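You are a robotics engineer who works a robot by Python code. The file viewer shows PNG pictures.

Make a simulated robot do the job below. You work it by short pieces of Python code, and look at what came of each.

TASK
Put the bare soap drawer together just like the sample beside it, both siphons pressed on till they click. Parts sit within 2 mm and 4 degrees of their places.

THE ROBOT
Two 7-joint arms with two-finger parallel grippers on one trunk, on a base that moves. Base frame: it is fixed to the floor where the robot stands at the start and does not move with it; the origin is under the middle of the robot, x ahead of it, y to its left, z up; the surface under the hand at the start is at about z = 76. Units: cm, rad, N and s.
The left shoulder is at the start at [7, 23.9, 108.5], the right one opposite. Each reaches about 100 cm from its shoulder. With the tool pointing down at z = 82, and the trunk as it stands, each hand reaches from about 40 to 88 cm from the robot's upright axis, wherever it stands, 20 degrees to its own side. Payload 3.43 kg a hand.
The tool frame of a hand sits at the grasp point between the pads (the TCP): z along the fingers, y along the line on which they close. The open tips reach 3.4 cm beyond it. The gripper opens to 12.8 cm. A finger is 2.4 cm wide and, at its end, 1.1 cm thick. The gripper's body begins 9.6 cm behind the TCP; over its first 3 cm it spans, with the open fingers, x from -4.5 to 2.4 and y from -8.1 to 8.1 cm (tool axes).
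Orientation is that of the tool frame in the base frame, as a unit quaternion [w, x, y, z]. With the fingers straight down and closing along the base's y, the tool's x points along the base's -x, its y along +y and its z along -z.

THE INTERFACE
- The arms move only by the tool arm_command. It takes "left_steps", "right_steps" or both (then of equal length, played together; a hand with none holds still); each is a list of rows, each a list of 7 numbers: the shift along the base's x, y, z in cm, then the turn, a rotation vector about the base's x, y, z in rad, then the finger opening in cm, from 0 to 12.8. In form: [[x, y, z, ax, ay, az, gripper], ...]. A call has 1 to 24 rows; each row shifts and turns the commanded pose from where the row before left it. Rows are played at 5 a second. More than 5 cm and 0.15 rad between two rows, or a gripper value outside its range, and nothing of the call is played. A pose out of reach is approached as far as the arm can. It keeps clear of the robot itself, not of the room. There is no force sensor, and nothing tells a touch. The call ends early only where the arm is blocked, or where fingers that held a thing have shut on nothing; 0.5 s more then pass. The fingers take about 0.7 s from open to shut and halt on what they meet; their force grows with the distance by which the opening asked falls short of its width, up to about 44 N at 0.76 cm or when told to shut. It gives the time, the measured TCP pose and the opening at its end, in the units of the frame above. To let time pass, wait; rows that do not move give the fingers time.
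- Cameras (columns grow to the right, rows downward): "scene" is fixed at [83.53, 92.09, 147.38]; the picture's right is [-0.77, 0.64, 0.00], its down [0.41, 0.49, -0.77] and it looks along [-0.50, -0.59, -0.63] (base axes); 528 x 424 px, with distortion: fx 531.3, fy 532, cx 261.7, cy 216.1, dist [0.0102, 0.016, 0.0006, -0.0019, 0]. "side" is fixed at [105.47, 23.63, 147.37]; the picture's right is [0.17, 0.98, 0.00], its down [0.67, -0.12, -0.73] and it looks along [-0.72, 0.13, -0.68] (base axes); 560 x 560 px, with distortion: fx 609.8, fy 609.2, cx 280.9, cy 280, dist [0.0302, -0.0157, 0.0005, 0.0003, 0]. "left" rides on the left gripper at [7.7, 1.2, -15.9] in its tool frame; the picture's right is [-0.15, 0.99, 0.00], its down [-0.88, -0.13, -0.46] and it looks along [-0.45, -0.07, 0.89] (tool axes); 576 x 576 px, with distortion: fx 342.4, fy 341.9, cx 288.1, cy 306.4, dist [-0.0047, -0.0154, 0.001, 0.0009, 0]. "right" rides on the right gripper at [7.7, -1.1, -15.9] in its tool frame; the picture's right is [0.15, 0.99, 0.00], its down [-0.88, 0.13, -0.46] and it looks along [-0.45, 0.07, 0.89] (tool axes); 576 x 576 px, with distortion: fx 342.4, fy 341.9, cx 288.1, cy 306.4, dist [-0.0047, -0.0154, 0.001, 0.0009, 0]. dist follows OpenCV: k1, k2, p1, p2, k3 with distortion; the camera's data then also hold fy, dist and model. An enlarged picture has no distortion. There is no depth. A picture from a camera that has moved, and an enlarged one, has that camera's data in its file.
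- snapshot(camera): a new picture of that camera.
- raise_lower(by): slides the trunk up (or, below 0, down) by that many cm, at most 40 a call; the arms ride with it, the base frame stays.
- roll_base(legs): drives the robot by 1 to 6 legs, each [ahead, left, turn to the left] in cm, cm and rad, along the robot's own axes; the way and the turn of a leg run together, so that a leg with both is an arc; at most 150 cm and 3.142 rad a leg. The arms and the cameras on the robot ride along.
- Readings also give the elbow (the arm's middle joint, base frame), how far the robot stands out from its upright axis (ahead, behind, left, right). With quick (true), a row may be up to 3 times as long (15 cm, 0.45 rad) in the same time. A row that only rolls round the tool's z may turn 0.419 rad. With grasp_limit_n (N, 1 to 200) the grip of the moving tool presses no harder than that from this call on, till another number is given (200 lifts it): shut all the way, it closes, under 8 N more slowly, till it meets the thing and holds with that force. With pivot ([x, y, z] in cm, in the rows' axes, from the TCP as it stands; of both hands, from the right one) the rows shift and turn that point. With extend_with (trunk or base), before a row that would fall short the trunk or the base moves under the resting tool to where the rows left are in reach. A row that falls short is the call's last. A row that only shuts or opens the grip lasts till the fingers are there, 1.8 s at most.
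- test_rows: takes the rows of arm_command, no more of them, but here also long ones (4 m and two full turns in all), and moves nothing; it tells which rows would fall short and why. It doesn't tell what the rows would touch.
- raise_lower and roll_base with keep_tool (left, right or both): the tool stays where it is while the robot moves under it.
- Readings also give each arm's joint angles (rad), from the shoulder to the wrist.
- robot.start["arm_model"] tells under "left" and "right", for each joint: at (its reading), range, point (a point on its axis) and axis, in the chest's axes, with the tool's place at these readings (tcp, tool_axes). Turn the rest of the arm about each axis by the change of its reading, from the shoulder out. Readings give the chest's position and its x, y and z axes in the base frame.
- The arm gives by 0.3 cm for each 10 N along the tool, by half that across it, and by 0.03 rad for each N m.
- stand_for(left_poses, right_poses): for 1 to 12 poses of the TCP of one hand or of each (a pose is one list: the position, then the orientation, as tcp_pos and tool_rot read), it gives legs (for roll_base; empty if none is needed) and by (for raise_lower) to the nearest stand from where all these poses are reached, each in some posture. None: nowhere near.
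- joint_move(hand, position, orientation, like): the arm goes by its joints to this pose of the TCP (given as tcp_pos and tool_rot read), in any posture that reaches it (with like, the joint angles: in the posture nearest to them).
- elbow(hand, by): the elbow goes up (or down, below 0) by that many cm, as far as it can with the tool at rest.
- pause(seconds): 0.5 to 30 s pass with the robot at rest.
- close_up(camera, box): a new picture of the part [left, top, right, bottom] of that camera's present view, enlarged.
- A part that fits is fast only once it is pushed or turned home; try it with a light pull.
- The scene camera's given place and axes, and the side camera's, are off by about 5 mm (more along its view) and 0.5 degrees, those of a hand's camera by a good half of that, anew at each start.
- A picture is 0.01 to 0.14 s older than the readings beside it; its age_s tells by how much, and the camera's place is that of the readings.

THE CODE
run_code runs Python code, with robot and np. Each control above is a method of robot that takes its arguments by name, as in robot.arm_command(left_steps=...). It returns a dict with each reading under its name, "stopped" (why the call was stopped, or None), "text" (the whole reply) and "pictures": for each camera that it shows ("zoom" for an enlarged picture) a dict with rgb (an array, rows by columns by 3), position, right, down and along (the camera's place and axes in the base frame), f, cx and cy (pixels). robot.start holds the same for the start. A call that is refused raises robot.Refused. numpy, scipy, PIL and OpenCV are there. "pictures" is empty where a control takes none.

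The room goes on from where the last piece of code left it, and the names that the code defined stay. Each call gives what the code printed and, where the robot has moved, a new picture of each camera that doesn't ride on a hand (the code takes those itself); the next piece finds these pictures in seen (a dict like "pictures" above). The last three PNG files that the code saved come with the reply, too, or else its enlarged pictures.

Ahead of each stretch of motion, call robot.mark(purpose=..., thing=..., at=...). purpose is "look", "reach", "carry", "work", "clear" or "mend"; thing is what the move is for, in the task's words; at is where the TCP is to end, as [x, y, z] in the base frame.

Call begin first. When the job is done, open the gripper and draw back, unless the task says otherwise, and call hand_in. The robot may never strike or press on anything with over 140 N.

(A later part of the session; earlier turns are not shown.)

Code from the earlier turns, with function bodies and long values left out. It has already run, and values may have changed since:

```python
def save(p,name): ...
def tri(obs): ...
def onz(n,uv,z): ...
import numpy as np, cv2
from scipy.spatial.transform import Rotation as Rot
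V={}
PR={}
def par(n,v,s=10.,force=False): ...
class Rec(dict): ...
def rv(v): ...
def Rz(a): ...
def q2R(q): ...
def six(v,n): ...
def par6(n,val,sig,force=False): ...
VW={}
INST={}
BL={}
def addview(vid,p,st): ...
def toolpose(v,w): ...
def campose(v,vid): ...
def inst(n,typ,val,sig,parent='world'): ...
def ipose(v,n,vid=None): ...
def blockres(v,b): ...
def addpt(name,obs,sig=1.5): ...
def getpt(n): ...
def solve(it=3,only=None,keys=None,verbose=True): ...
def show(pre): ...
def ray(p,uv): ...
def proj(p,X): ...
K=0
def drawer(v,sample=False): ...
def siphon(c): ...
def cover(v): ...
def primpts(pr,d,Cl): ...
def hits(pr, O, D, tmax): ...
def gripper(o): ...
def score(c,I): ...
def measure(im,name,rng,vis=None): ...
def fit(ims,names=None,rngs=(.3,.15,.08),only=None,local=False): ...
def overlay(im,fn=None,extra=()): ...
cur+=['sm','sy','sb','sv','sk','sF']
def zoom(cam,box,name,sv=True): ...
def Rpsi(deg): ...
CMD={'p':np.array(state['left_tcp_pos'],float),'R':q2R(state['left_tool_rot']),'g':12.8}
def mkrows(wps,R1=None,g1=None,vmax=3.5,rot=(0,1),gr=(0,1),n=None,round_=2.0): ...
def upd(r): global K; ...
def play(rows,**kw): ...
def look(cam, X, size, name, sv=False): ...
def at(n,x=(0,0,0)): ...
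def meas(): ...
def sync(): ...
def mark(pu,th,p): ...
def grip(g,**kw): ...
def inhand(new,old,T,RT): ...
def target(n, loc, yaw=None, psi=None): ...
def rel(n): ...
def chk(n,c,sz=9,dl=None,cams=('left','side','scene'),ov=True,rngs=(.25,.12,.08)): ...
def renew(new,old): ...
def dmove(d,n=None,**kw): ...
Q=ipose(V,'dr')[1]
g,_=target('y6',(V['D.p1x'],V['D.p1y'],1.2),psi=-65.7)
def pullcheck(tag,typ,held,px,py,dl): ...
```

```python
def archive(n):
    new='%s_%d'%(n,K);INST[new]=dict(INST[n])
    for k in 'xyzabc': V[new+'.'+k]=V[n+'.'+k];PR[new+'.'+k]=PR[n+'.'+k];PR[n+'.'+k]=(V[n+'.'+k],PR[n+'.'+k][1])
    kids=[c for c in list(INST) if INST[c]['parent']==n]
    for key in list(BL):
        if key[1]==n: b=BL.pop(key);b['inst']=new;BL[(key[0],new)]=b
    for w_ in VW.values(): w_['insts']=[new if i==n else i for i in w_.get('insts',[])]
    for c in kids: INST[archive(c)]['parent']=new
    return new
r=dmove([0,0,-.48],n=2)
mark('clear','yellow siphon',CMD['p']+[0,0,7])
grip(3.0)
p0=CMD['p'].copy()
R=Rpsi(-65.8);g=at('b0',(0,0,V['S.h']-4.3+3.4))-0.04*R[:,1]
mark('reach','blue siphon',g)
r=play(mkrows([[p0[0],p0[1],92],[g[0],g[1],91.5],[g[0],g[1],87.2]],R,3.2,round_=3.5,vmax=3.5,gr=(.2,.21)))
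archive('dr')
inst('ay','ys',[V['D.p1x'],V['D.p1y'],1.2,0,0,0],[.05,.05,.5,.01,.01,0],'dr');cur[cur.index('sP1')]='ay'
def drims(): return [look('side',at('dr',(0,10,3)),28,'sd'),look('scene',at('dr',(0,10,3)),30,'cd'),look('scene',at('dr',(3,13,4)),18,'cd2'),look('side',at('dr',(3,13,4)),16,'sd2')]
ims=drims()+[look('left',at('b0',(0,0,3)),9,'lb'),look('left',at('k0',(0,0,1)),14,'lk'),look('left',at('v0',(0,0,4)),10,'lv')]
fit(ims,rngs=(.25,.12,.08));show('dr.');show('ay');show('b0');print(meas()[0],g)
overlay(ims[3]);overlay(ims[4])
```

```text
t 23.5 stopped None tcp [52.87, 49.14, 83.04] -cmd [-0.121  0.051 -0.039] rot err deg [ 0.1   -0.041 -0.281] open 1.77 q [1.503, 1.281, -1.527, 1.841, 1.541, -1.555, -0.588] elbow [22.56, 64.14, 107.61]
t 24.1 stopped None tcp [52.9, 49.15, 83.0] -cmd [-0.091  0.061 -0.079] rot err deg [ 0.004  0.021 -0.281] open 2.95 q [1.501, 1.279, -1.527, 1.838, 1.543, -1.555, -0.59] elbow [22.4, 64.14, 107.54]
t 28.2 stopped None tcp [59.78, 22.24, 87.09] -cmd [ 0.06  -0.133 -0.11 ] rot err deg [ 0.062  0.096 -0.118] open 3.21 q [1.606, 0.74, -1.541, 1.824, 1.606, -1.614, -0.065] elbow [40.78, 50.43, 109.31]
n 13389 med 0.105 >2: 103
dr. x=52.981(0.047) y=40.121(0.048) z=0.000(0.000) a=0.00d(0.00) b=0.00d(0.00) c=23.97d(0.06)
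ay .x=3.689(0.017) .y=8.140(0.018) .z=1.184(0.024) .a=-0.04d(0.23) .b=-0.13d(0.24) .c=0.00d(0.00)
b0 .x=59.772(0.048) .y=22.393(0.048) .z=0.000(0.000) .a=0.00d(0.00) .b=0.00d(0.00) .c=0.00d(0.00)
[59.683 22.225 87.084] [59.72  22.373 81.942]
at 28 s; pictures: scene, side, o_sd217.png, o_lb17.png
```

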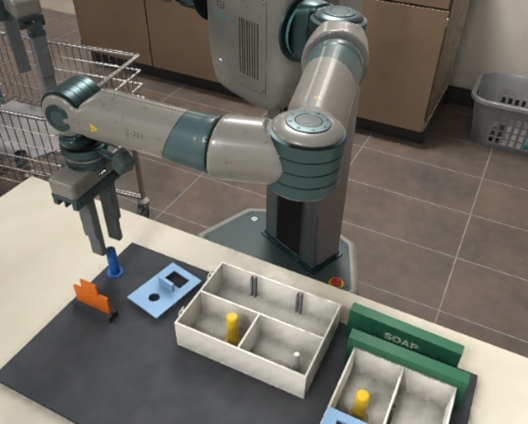

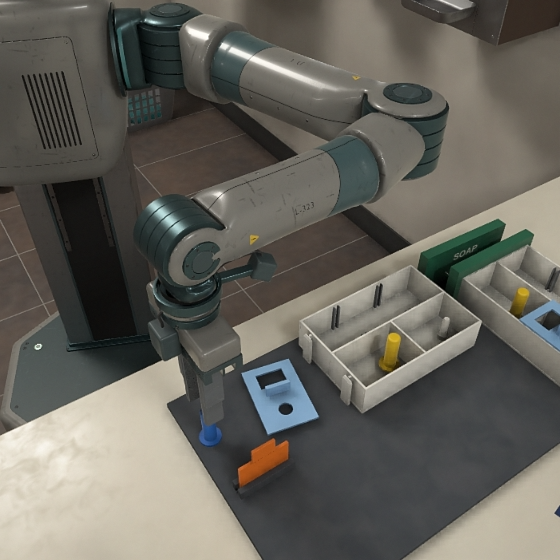

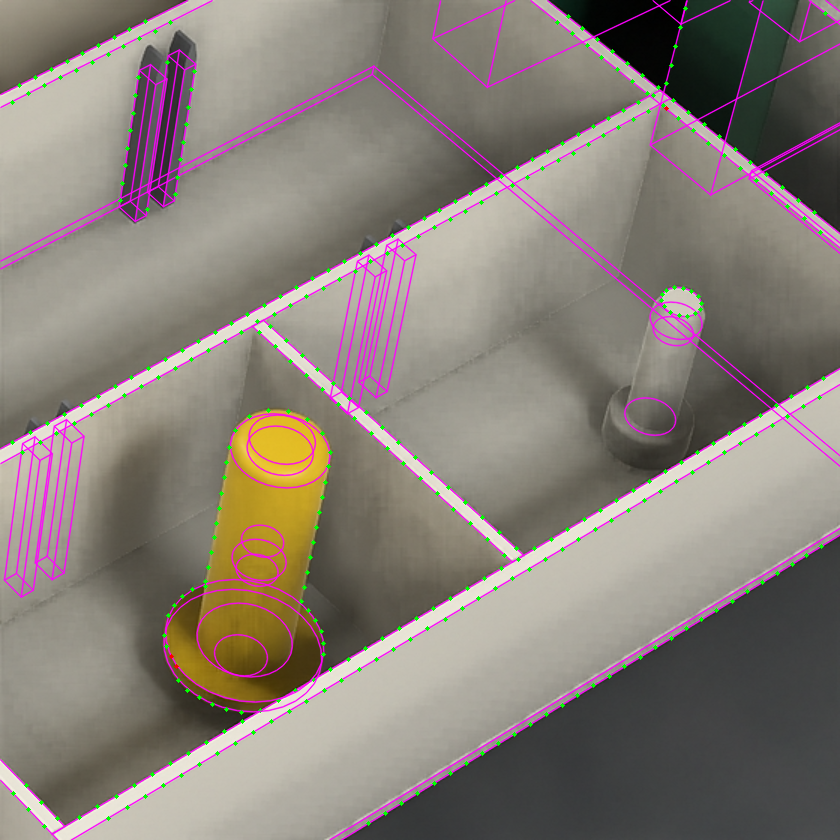

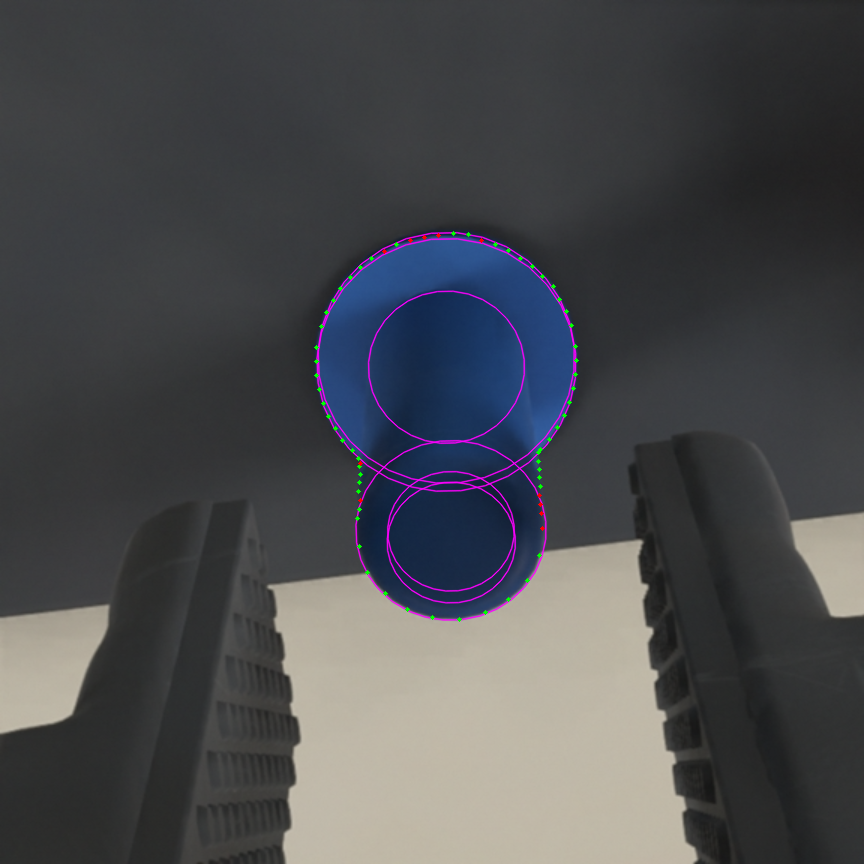

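```python
r=play(mkrows([g+[.03,.06,.03]],None,None,vmax=1.8))
grip(0.,grasp_limit_n=20)
inhand('b1','b0',*meas());show('b1')
ims=chk('b1',(0,0,3),9)
```

```text
t 29.5 stopped None tcp [59.68, 22.57, 82.02] -cmd [-0.07   0.137  0.048] rot err deg [ 0.062  0.096 -0.118] open 3.21 q [1.524, 0.745, -1.566, 1.829, 1.529, -1.553, -0.066] elbow [40.62, 50.64, 106.57]
t 31.3 stopped None tcp [59.67, 22.53, 81.97] -cmd [-0.08   0.097 -0.002] rot err deg [ 0.221  0.13  -0.214] open 1.71 q [1.524, 0.744, -1.566, 1.829, 1.527, -1.555, -0.063] elbow [40.67, 50.49, 106.69]
b1 .x=0.189(0.000) .y=0.040(0.000) .z=-5.093(0.000) .a=0.03d(0.00) .b=-0.25d(0.00) .c=0.00d(0.00)
n 13499 med 0.105 >2: 102
b1 .x=0.172(0.049) .y=0.115(0.051) .z=-5.098(0.087) .a=0.57d(0.31) .b=-0.31d(0.28) .c=0.00d(0.00)
n19. x=-0.086(0.030) y=0.008(0.028) z=-0.017(0.046) a=-0.00d(0.11) b=0.02d(0.11) c=-0.00d(0.11)
in drawer [ -1.006 -18.898  -0.023] [ -0.523   0.053 -90.012]
at 31 s; pictures: scene, side, o_leb1_19.png, o_sib1_19.png, o_scb1_19.png
```

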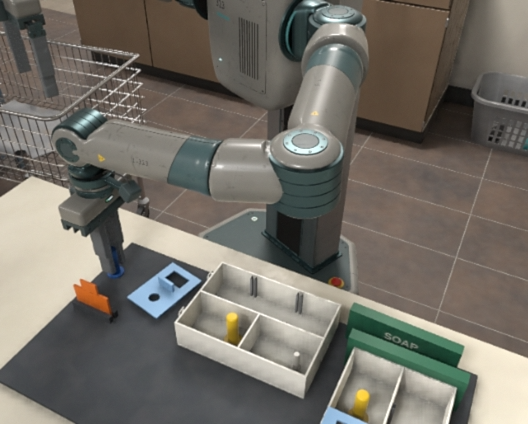

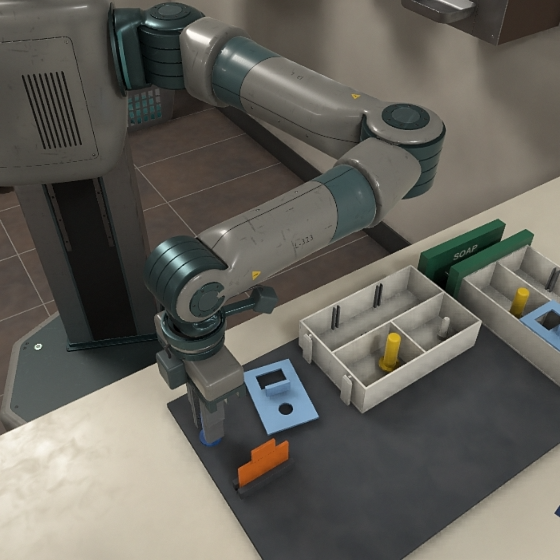

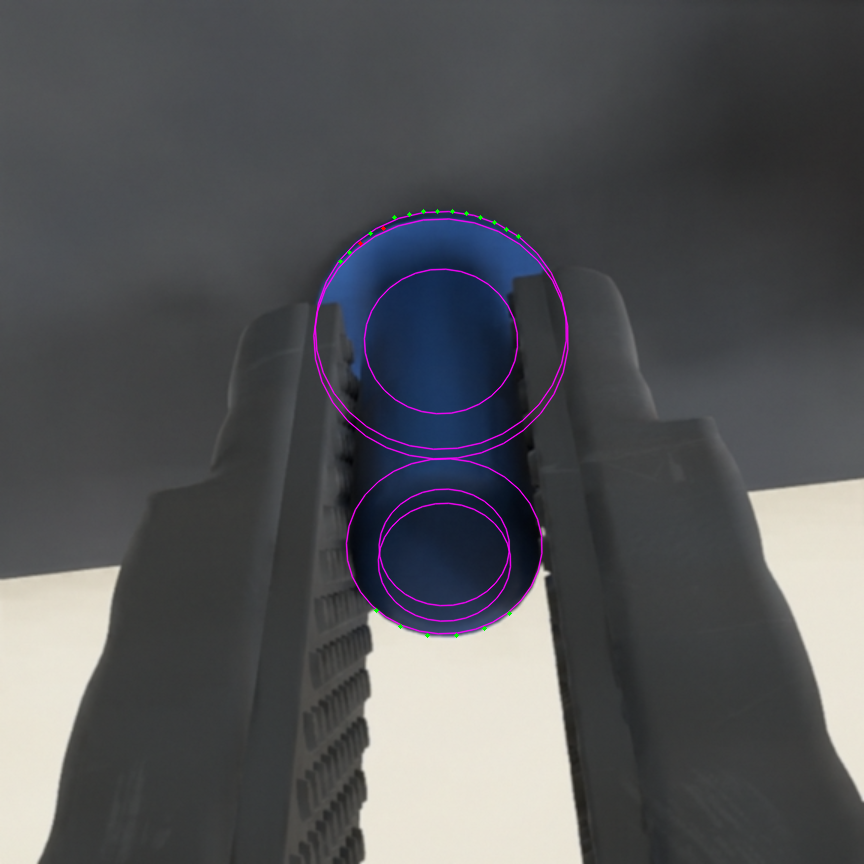

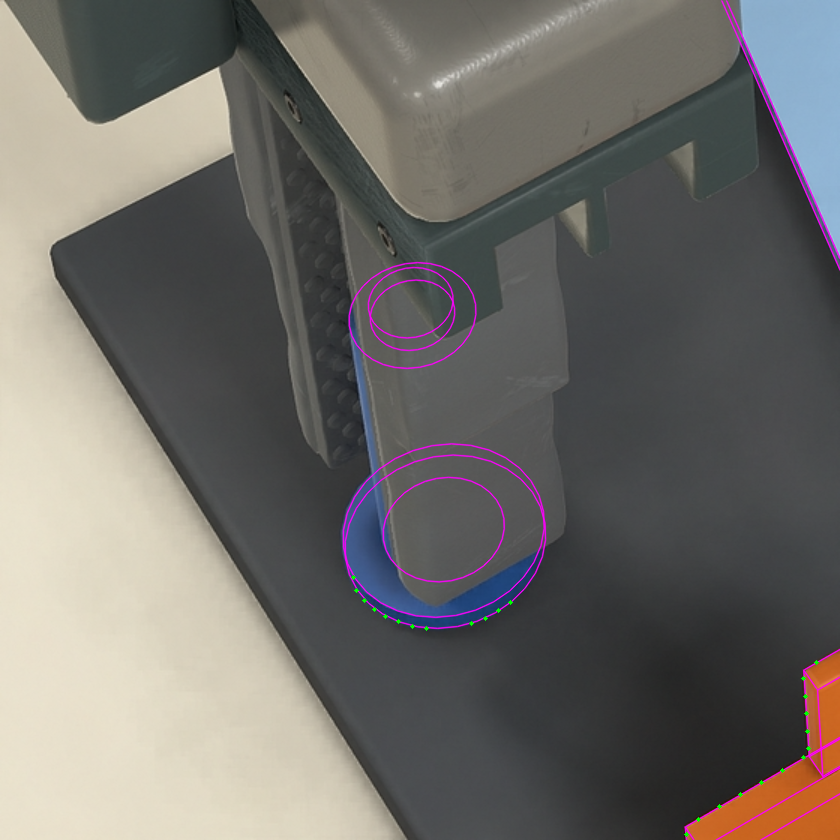

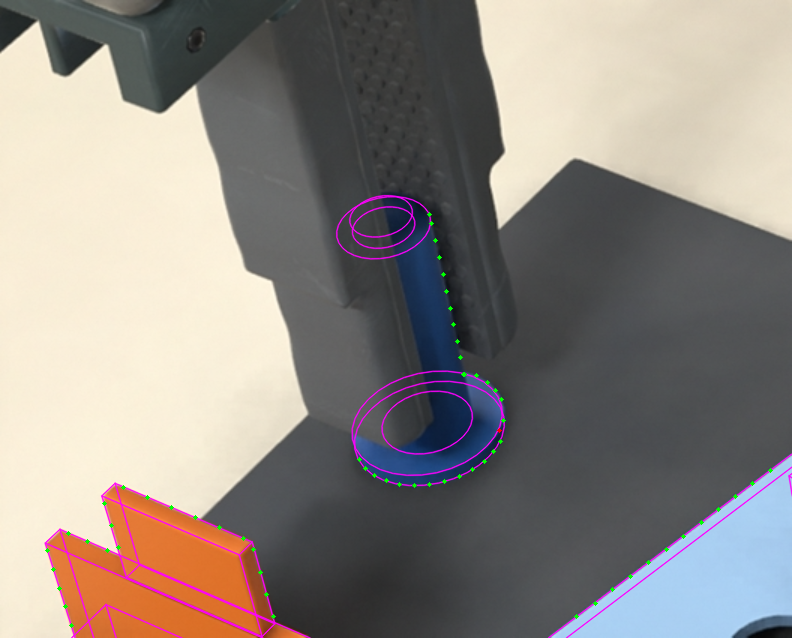

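```python
def mkrows2(wps,R1=None,g1=None,vmax=3.5,rot=(0,1),gr=(0,1),round_=3.,v0=.5,v1=.35,acc=.7):
    # speed (cm per row) eased by distance at both ends
    p0=CMD['p'];R0=CMD['R'];R1=R0 if R1 is None else R1;g1=CMD['g'] if g1 is None else g1
    W=[p0]+[np.array(x,float) for x in wps];pl=[W[0]]
    for i in range(1,len(W)-1):
        a,b,c=W[i-1],W[i],W[i+1];la,lc=np.linalg.norm(a-b),np.linalg.norm(c-b)
        s=b+(a-b)/la*min(round_,la/2);e=b+(c-b)/lc*min(round_,lc/2)
        for t in np.linspace(0,1,9): pl.append((1-t)**2*s+2*t*(1-t)*b+t*t*e)
    pl.append(W[-1]);pl=np.array(pl);s=np.r_[0,np.cumsum(np.linalg.norm(np.diff(pl,axis=0),axis=1))];L=s[-1]
    dr=Rot.from_matrix(R1@R0.T).as_rotvec();an=np.linalg.norm(dr)
    if an>1e-6: vmax=min(vmax,.145*L*(rot[1]-rot[0])/an)
    for n in range(2,60):
        i=np.arange(n);vv=np.minimum(vmax,np.minimum(v0+acc*i,v1*1.65**(n-1-i)))
        if vv.sum()>=L: break
    f=np.r_[0,np.cumsum(vv)]/vv.sum();X=np.stack([np.interp(f*L,s,pl[:,k]) for k in range(3)],1)
    fr=np.clip((f-rot[0])/(rot[1]-rot[0]),0,1);fg=np.clip((f-gr[0])/(gr[1]-gr[0]),0,1)
    return [[*map(float,X[i+1]-X[i]),*map(float,dr*(fr[i+1]-fr[i])),float(CMD['g']+(g1-CMD['g'])*fg[i+1])] for i in range(n)]
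renew('b2','b1');V['b2.y']=.05;V['b2.a']=.002
p0=CMD['p'].copy()
g,R=target('b2',(V['D.p2x'],V['D.p2y'],4.85),psi=-66)
rows=mkrows2([[p0[0],p0[1],91.8],[g[0],g[1],91.8],g],R,round_=4,vmax=3.6);print(len(rows))
print(robot.test_rows(left_steps=rows)['text'])
mark('carry','blue siphon',g-[0,0,3.65])
r=play(rows)
if not r['stopped']:
    ims=chk('b2',(0,0,2),10,(0,19,5));show('dr.');print(V['D.p2x'],V['D.p2y'],meas()[0]-CMD['p'])
```

```text
20
every row is in reach
t 36.0 stopped None tcp [48.64, 59.11, 86.78] -cmd [ 0.128  0.034 -0.046] rot err deg [ 0.301 -0.034  0.081] open 1.71 q [1.564, 1.452, -1.506, 1.768, 1.573, -1.632, -0.834] elbow [15.47, 66.11, 108.71]
n 14081 med 0.105 >2: 103
b2 .x=-0.050(0.046) .y=0.041(0.047) .z=-5.183(0.071) .a=0.31d(0.24) .b=-0.60d(0.23) .c=0.00d(0.00)
n20. x=-0.022(0.025) y=-0.048(0.023) z=0.041(0.024) a=-0.01d(0.09) b=0.04d(0.09) c=-0.04d(0.06)
in drawer [ 3.739 19.187  4.755] [ -0.301   0.028 -89.946]
dr. x=52.995(0.046) y=40.122(0.046) z=0.000(0.000) a=0.00d(0.00) b=0.00d(0.00) c=23.98d(0.06)
3.66658412071134 18.99574434685275 [ 0.106 -0.013 -0.004]
at 36 s; pictures: scene, side, o_leb2_20.png, o_sib2_20.png, o_scb2_20.png
```

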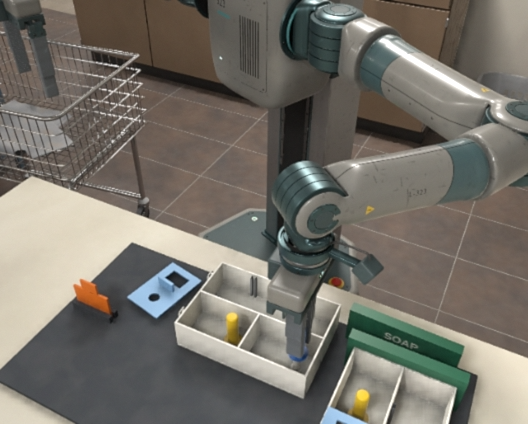

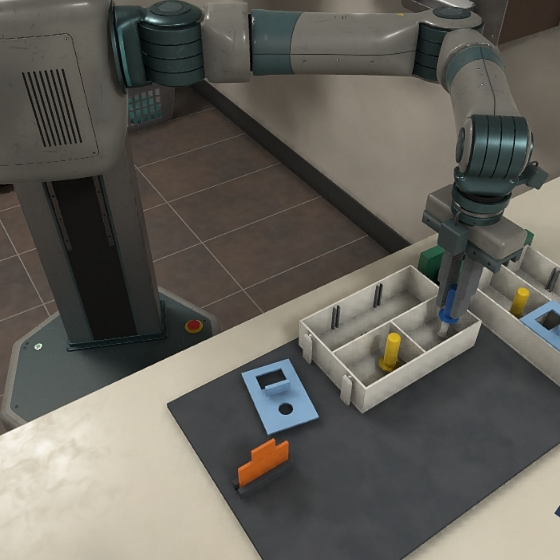

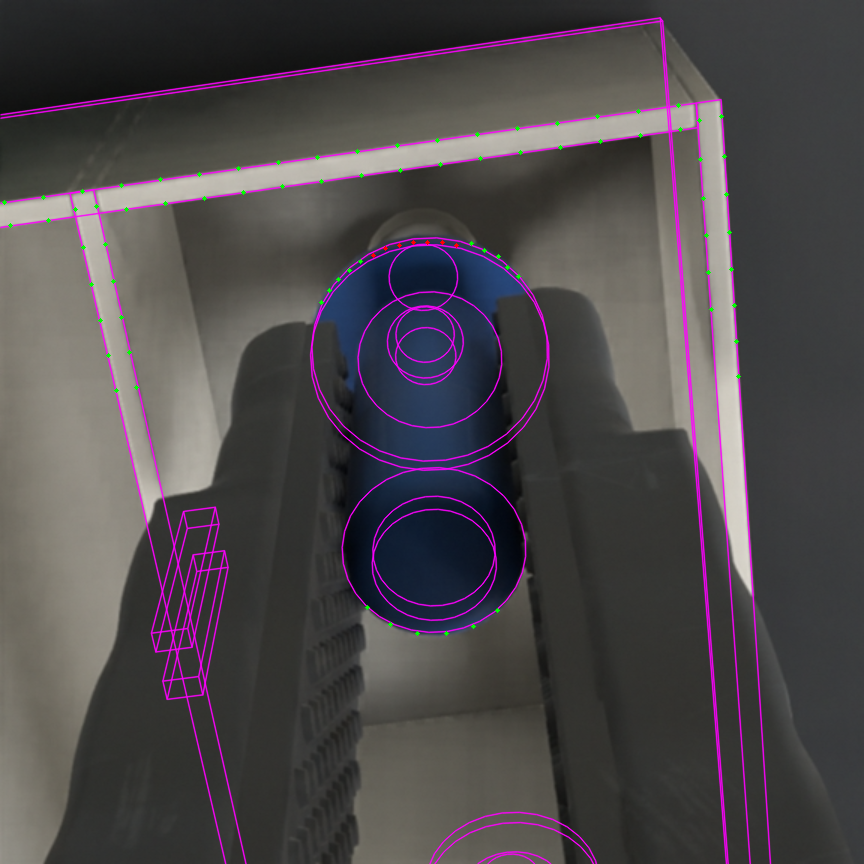

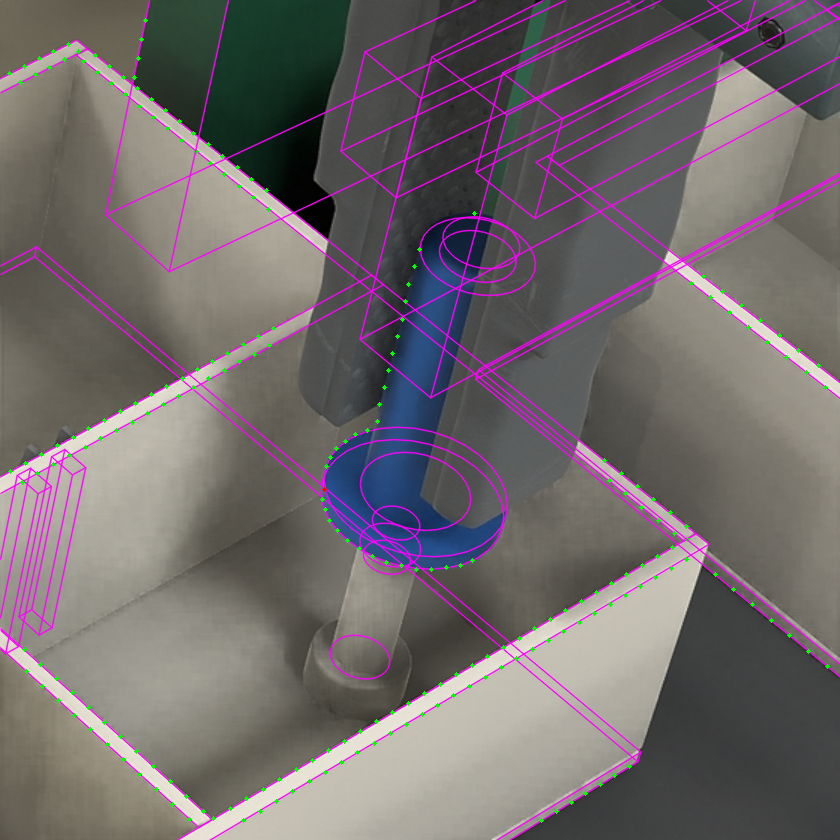

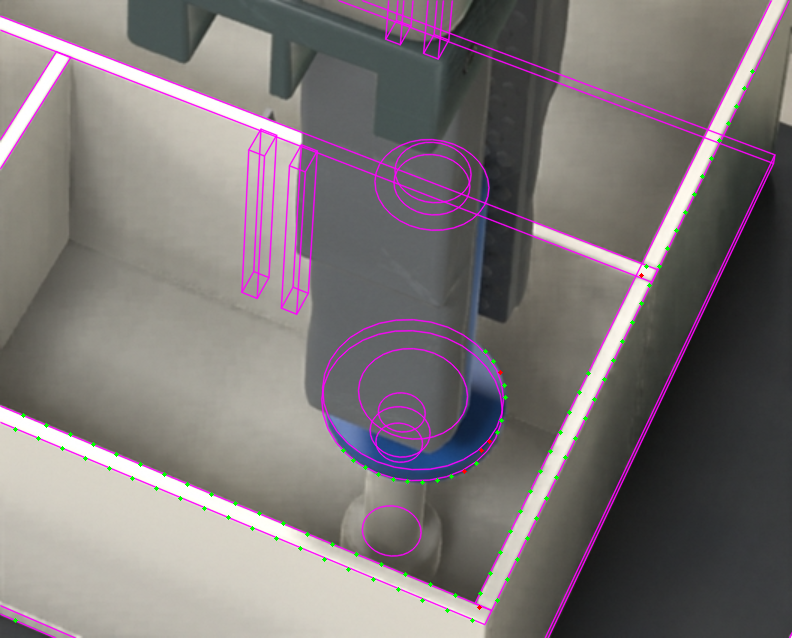

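```python
def drows(ds,drz=0):
    Q=ipose(V,'dr')[1];rows=[[*map(float,Q@np.array(d,float)),0.,0.,0.,float(CMD['g'])] for d in ds];rows[0][5]=float(drz);return rows
r=play(drows([[-.05,-.16,-.08],[0,0,-.12],[0,0,-.2],[0,0,-.3],[0,0,-.5],[0,0,-.7],[0,0,-.55]]))
archive('dr');renew('b3','b2');ims=chk('b3',(0,0,3),10,(0,19,5),rngs=(.3,.15,.08));show('dr.');print(meas()[0]-CMD['p'])
```

```text
t 37.9 stopped None tcp [48.61, 58.93, 84.48] -cmd [0.079 0.021 0.104] rot err deg [ 0.301 -0.034  0.081] open 1.71 q [1.522, 1.45, -1.522, 1.773, 1.555, -1.574, -0.829] elbow [15.11, 66.01, 108.37]
n 14605 med 0.105 >2: 104
b3 .x=0.112(0.046) .y=0.178(0.047) .z=-5.227(0.068) .a=0.31d(0.26) .b=-0.80d(0.25) .c=0.00d(0.00)
n21. x=-0.102(0.022) y=-0.007(0.021) z=0.018(0.023) a=-0.03d(0.09) b=0.08d(0.10) c=-0.00d(0.07)
in drawer [ 3.701 18.95   2.38 ] [ -0.267   0.226 -89.884]
dr. x=53.006(0.047) y=40.120(0.045) z=0.000(0.000) a=0.00d(0.00) b=0.00d(0.00) c=23.96d(0.07)
[-0.023  0.014  0.122]
at 38 s; pictures: scene, side, o_leb3_21.png, o_sib3_21.png, o_scb3_21.png
```

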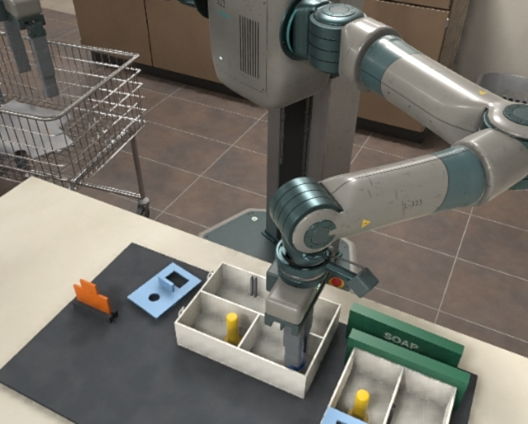

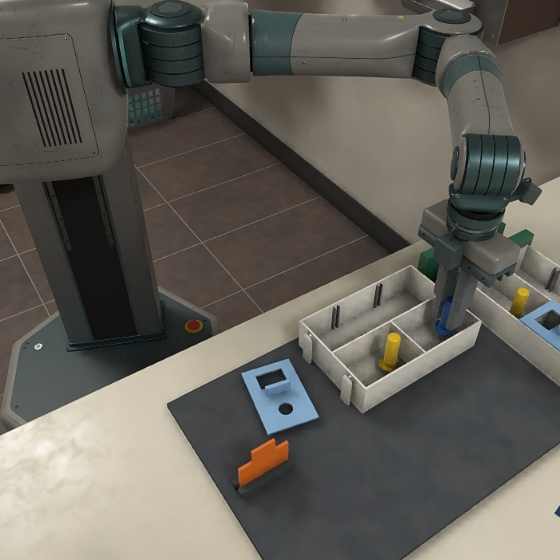

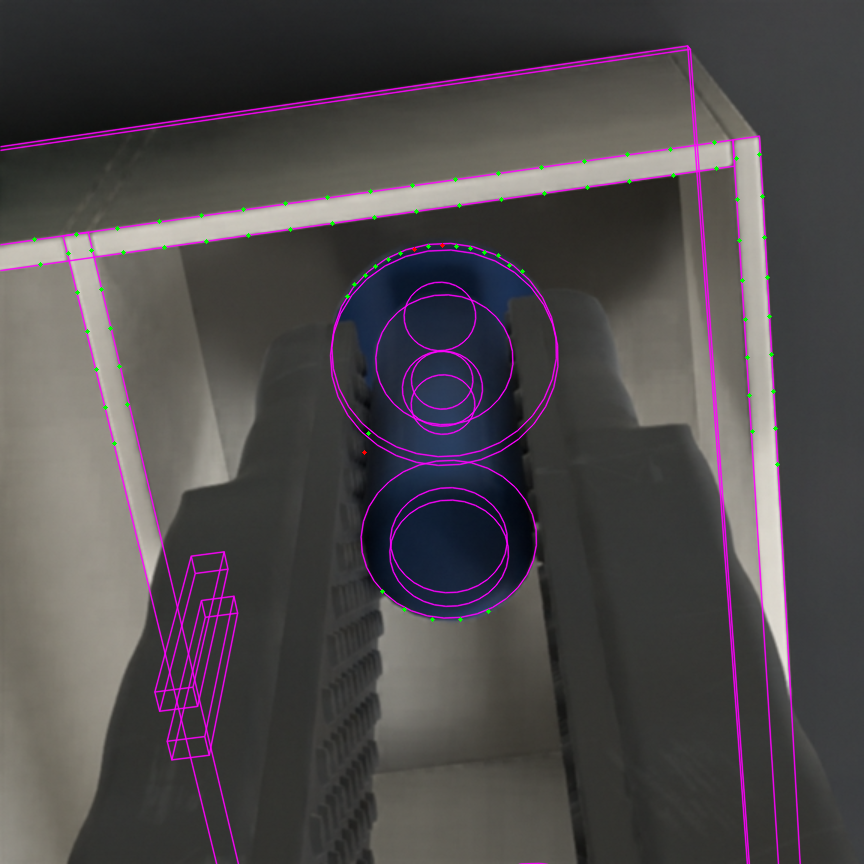

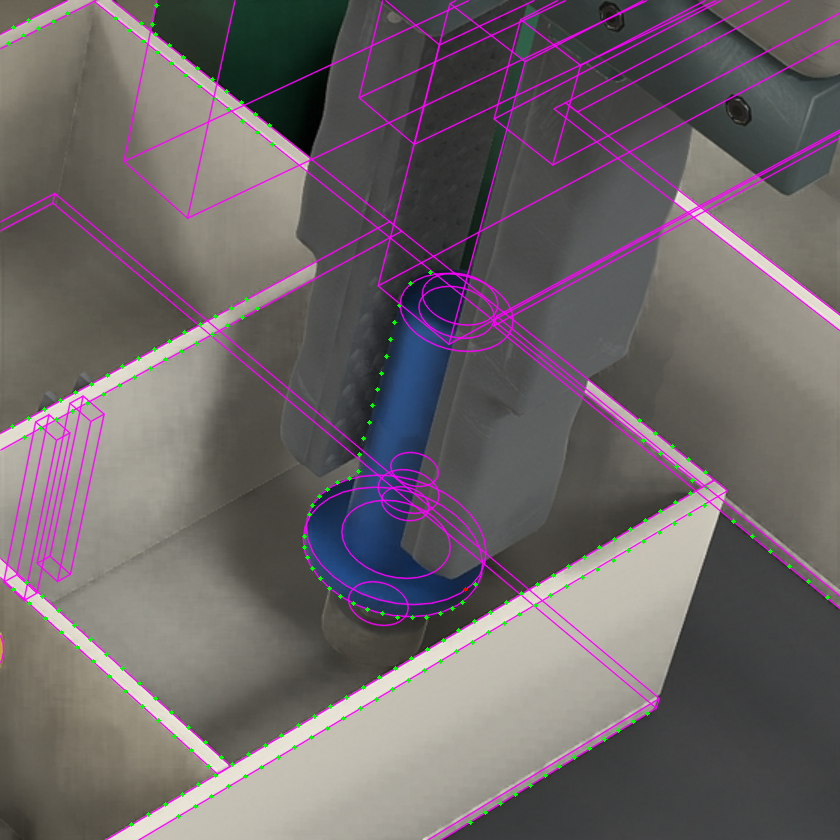

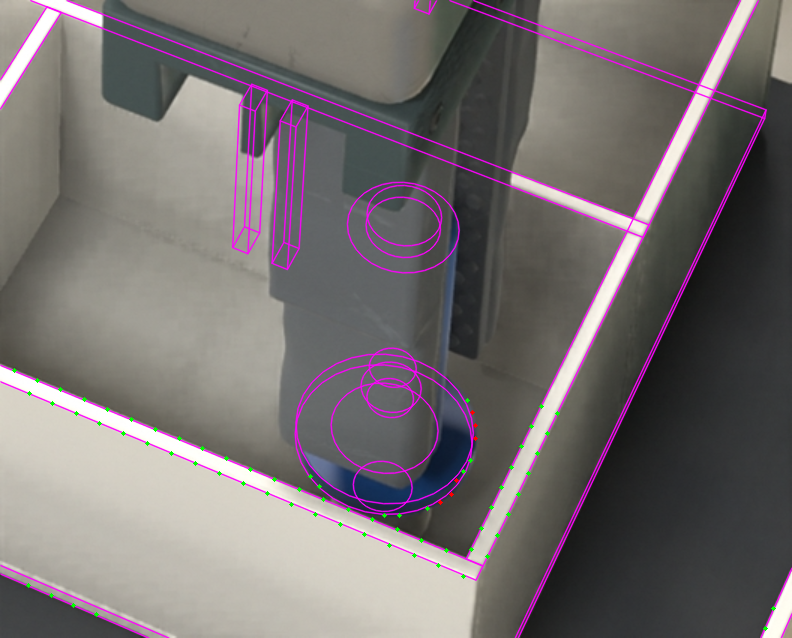

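```python
g,_=target('b3',(V['D.p2x'],V['D.p2y'],1.2),psi=-66)
mark('work','blue siphon',g)
r=dmove([0,0,-1.08-.72],n=6,grasp_limit_n=30)
# take the tool's pose from the hand camera's place (read at rest)
LV=[w_ for w_ in VW.values() if w_['cam']=='left']
ct=np.array([w_['RT'].T@(w_['C']-w_['T']) for w_ in LV]);cr=Rot.from_matrix([w_['RT'].T@w_['Rc'] for w_ in LV])
print(ct);CT=np.median(ct,0);CR=cr.mean().as_matrix();print(CT,CR,np.degrees((cr*cr.mean().inv()).as_rotvec()))
```

```text
t 39.5 stopped None tcp [48.6, 58.98, 83.15] -cmd [0.069 0.071 0.574] rot err deg [-0.141 -0.293  0.082] open 1.7 q [1.494, 1.45, -1.529, 1.765, 1.552, -1.541, -0.834] elbow [15.42, 66.25, 108.12]
[[  7.659   1.164 -15.887]
 [  7.62    1.244 -15.943]
 [  7.709   1.231 -15.808]
 [  7.655   1.125 -15.928]
 [  7.624   1.113 -15.747]
 [  7.54    1.031 -15.917]
 [  7.515   1.141 -15.949]
 [  7.716   1.254 -15.928]
 [  7.593   1.188 -15.979]
 [  7.593   1.039 -15.94 ]
 [  7.547   1.117 -15.84 ]
 [  7.66    1.263 -15.882]
 [  7.608   1.279 -15.969]
 [  7.464   1.136 -15.928]
 [  7.736   1.119 -15.833]
 [  7.565   1.229 -15.784]]
[  7.614   1.152 -15.922] [[-0.148 -0.88  -0.451]
 [ 0.989 -0.131 -0.067]
 [-0.    -0.456  0.89 ]] [[-0.113 -0.131  0.109]
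 [ 0.18   0.104  0.024]
 [ 0.18  -0.074 -0.193]
 [ 0.099  0.057 -0.204]
 [-0.042  0.101  0.004]
 [-0.026  0.114 -0.032]
 [-0.081  0.079  0.187]
 [ 0.003  0.058  0.125]
 [-0.136 -0.009  0.135]
 [-0.027 -0.127  0.138]
 [ 0.     0.066  0.111]
 [ 0.118 -0.009  0.098]
 [-0.032 -0.096 -0.091]
 [-0.065 -0.055 -0.246]
 [ 0.038 -0.083 -0.097]
 [-0.095  0.004 -0.069]]
at 40 s; pictures: scene, side
```

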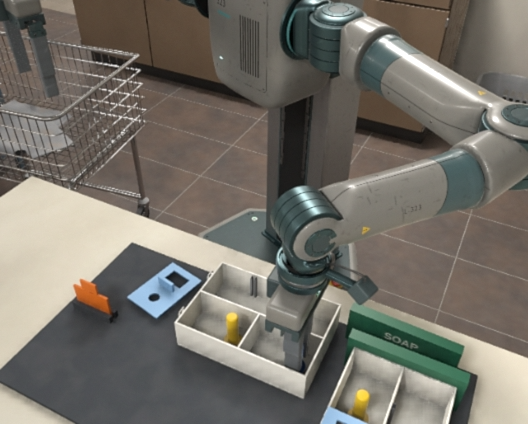

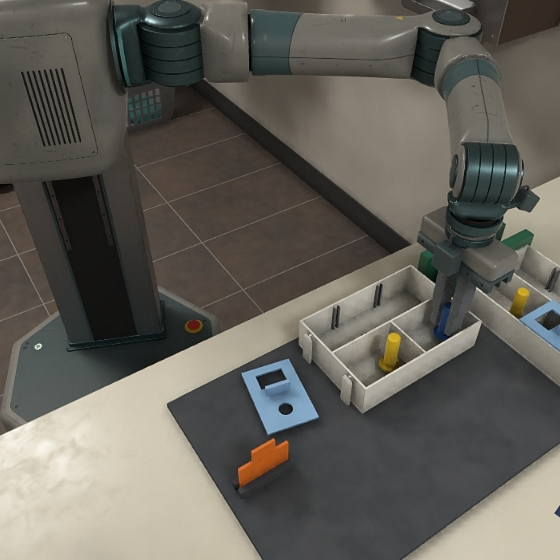

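```python
CT=np.array([7.65,1.155,-15.9])
def retie(k):
    w_=VW.get('left@'+k)
    if w_ is None: return
    if 'tied' not in w_:
        R1=w_['Rc']@CR.T;T1=w_['C']-R1@CT
        RT=Rot.from_matrix([R1,w_['RT']]).mean().as_matrix();T=(T1+w_['T'])/2
        w_.update(T=T,RT=RT,C=T+RT@CT,Rc=RT@CR,tied=1)
    for c in('side','scene'):
        if c+'@'+k in VW: VW[c+'@'+k].update(T=w_['T'],RT=w_['RT'])
for k in {w_['k'] for w_ in VW.values()}: retie(k)
_av=addview
def addview(vid,p,st): _av(vid,p,st);retie(vid.split('@')[1])
hand=lambda n:(n[0]=='n' and n[1].isdigit()) or INST.get(n[:-2],{}).get('parent')=='tool'
solve(12,only=hand);solve(5)
for n in ['left','mat','y3','y4','y5','y6','y7','b1','b2','b3']: show(n)
archive('dr');renew('b4','b3');ims=chk('b4',(0,0,3),10,(0,19,5),rngs=(.3,.15,.08));show('dr.');print(meas()[0]-CMD['p'])
```

```text
n 14605 med 0.102 >2: 102
n 14605 med 0.102 >2: 102
left .x=-0.295(0.049) .y=-0.021(0.052) .z=-0.151(0.064) .a=0.09d(0.05) .b=0.35d(0.06) .c=0.00d(0.06)
mat =76.865(0.065)
y3 .x=0.104(0.047) .y=0.090(0.048) .z=-5.047(0.082) .a=0.49d(0.30) .b=-0.26d(0.28) .c=0.00d(0.00)
y4 .x=0.085(0.047) .y=0.052(0.048) .z=-5.054(0.080) .a=0.17d(0.28) .b=-0.07d(0.26) .c=0.00d(0.00)
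y5 .x=0.103(0.045) .y=0.050(0.046) .z=-5.076(0.066) .a=0.10d(0.19) .b=-0.09d(0.16) .c=0.00d(0.00)
y6 .x=0.096(0.046) .y=0.050(0.048) .z=-5.067(0.068) .a=0.11d(0.31) .b=-0.12d(0.25) .c=0.00d(0.00)
y7 .x=0.139(0.048) .y=0.049(0.049) .z=-5.021(0.069) .a=0.19d(0.33) .b=-0.80d(0.32) .c=0.00d(0.00)
b1 .x=0.019(0.048) .y=0.083(0.049) .z=-5.152(0.082) .a=0.53d(0.30) .b=-0.27d(0.28) .c=0.00d(0.00)
b2 .x=0.038(0.046) .y=0.069(0.046) .z=-5.153(0.068) .a=0.31d(0.24) .b=-0.48d(0.23) .c=0.00d(0.00)
b3 .x=0.059(0.046) .y=0.060(0.047) .z=-5.142(0.068) .a=0.22d(0.26) .b=-0.79d(0.25) .c=0.00d(0.00)
n 15134 med 0.102 >2: 103
b4 .x=0.072(0.046) .y=0.053(0.047) .z=-5.126(0.066) .a=0.06d(0.28) .b=-1.02d(0.26) .c=0.00d(0.00)
n22. x=-0.004(0.021) y=0.015(0.020) z=0.030(0.022) a=0.04d(0.08) b=0.03d(0.09) c=0.02d(0.06)
in drawer [ 3.68  18.921  1.204] [ -0.117   0.85  -89.776]
dr. x=53.005(0.046) y=40.105(0.045) z=0.000(0.000) a=0.00d(0.00) b=0.00d(0.00) c=23.95d(0.07)
[0.079 0.01  0.617]
at 40 s; pictures: o_leb4_22.png, o_sib4_22.png, o_scb4_22.png
```

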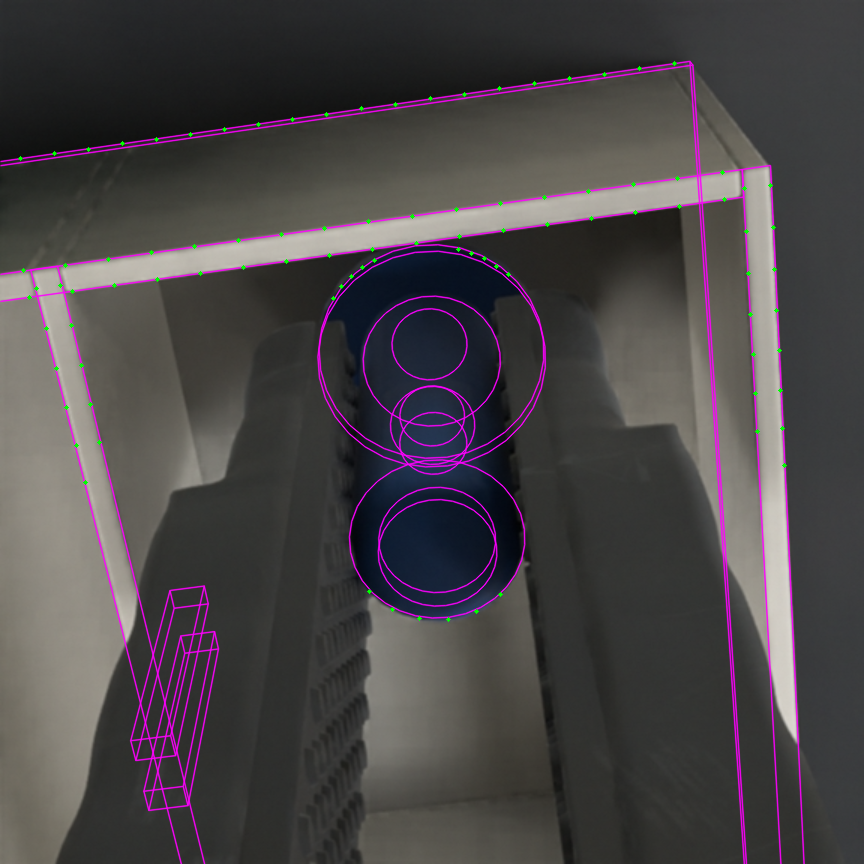

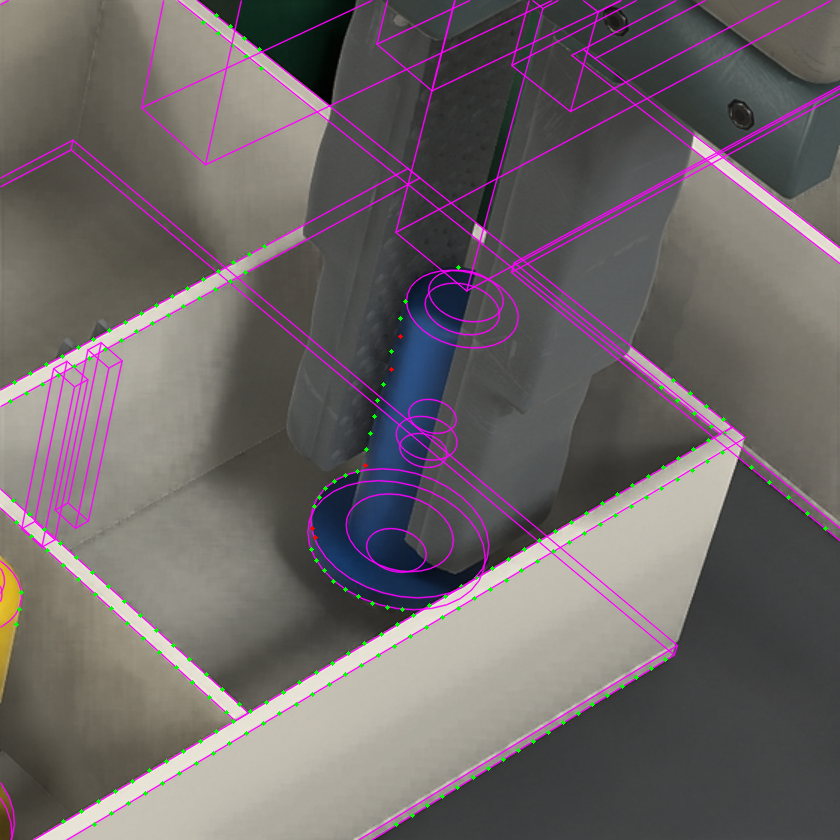

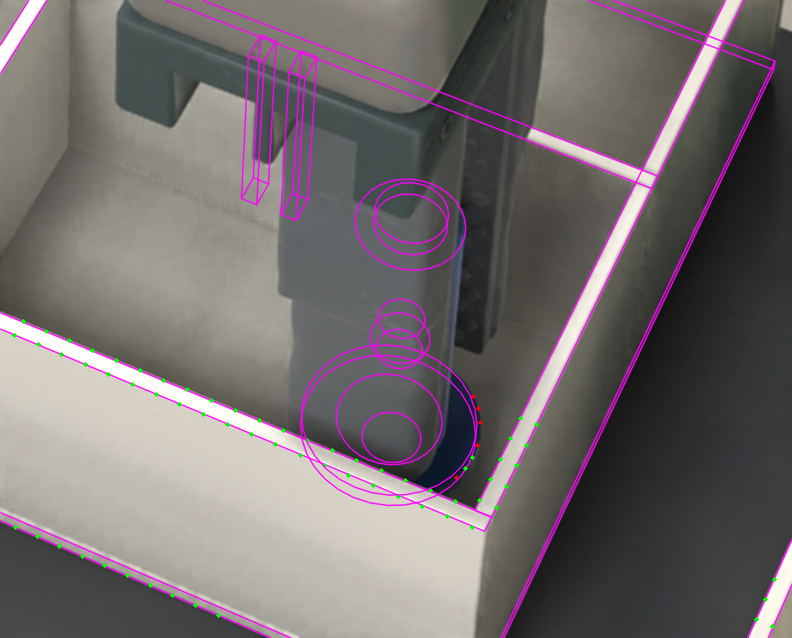

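```python
r=dmove([0,0,.6],n=2)
r=dmove([0,0,.4],n=3,grasp_limit_n=4)
cur.remove('ay');pullcheck('P2','bs','b4',V['D.p2x'],V['D.p2y'],(0,19,5));cur.append('ay')
```

```text
t 40.2 stopped None tcp [48.6, 58.99, 83.16] -cmd [ 0.069  0.081 -0.016] rot err deg [-0.174 -0.135  0.082] open 1.7 q [1.496, 1.45, -1.525, 1.768, 1.552, -1.545, -0.833] elbow [15.38, 66.01, 107.88]
t 41.1 stopped None tcp [48.68, 58.92, 83.5] -cmd [ 0.149  0.011 -0.076] rot err deg [ 0.047 -0.005  0.082] open 1.75 q [1.499, 1.45, -1.522, 1.77, 1.552, -1.553, -0.833] elbow [15.64, 65.89, 108.36]
n 16570 med 0.1 >2: 110
dr. x=53.002(0.046) y=40.103(0.044) z=0.000(0.000) a=0.00d(0.00) b=0.00d(0.00) c=23.96d(0.07)
drP2 .x=52.998(0.045) .y=40.165(0.044) .z=0.023(0.014) .a=0.67d(0.04) .b=0.25d(0.05) .c=23.82d(0.05)
sP2 .x=3.679(0.015) .y=18.945(0.017) .z=1.202(0.022) .a=-0.67d(0.23) .b=-0.03d(0.23) .c=0.00d(0.00)
tcp [48.671 58.946 83.474]
at 41 s; pictures: scene, side, o_lep24.png, o_sip24.png, o_scp24.png
```

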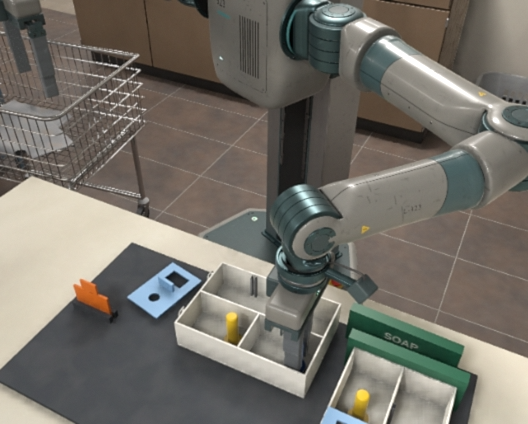

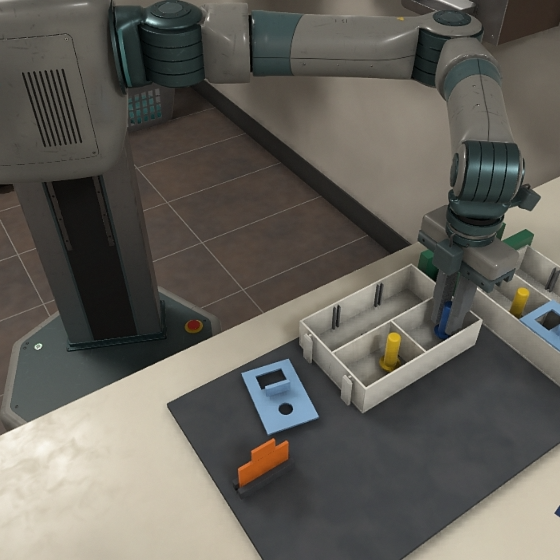

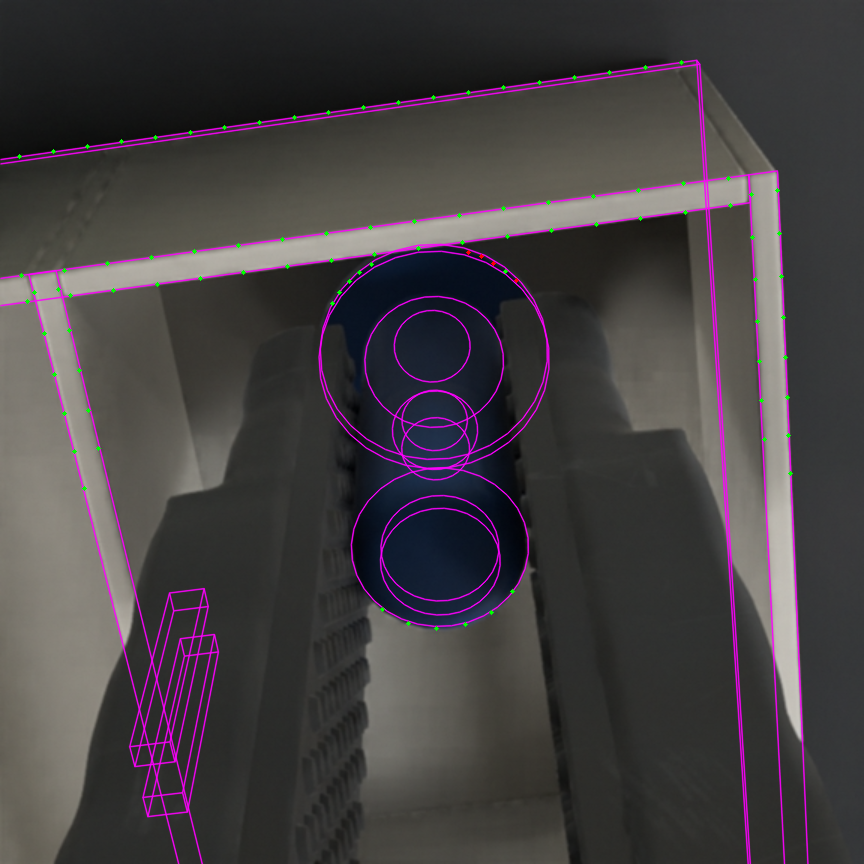

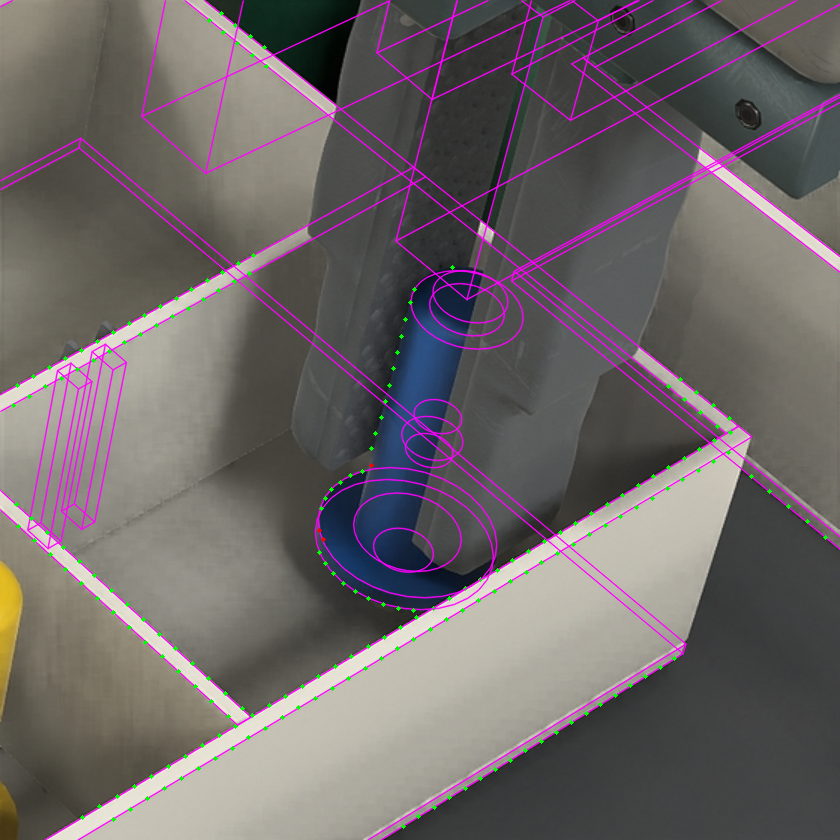

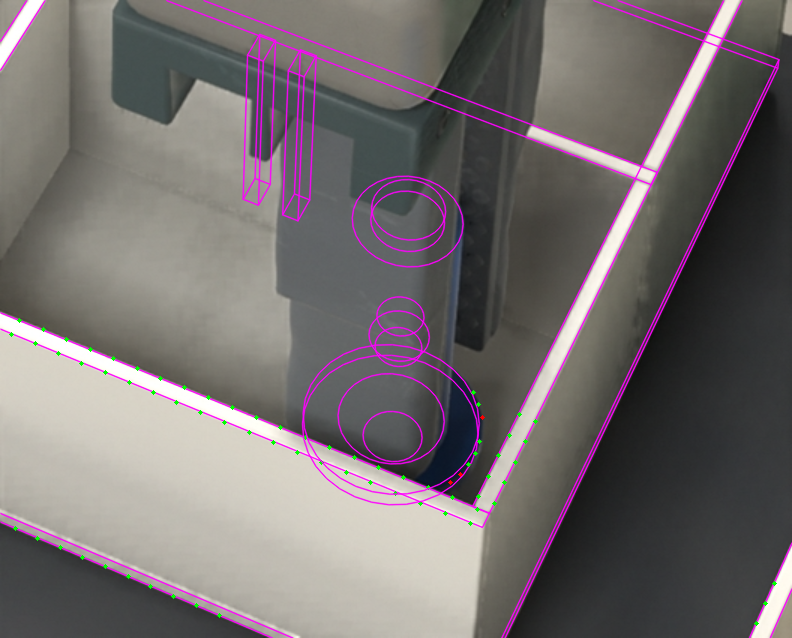

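```python
t,Q=ipose(V,'k0')
for k in('Ph1','Ph2'): print(Q.T@(getpt(k)-t))
V['K.fy']=-.4;V['K.ft']=.6;V['K.fh']=2.8;V['K.fw']=3.6
overlay('lk1');overlay('ccov');overlay('rrail')
for uv in [(521,455),(640,440),(590,378),(572,517)]: print(Q.T@(onz('lk1',np.array(uv)/1.5,t[2]+1)-t))
```

```text
[ 1.774 -0.647  2.775]
[-1.822 -0.202  2.731]
[0.179 1.591 1.   ]
[-0.192  3.551  1.   ]
[-0.993  2.519  1.   ]
[1.016 2.646 1.   ]
at 41 s; pictures: o_lk1.png, o_ccov.png, o_rrail.png
```

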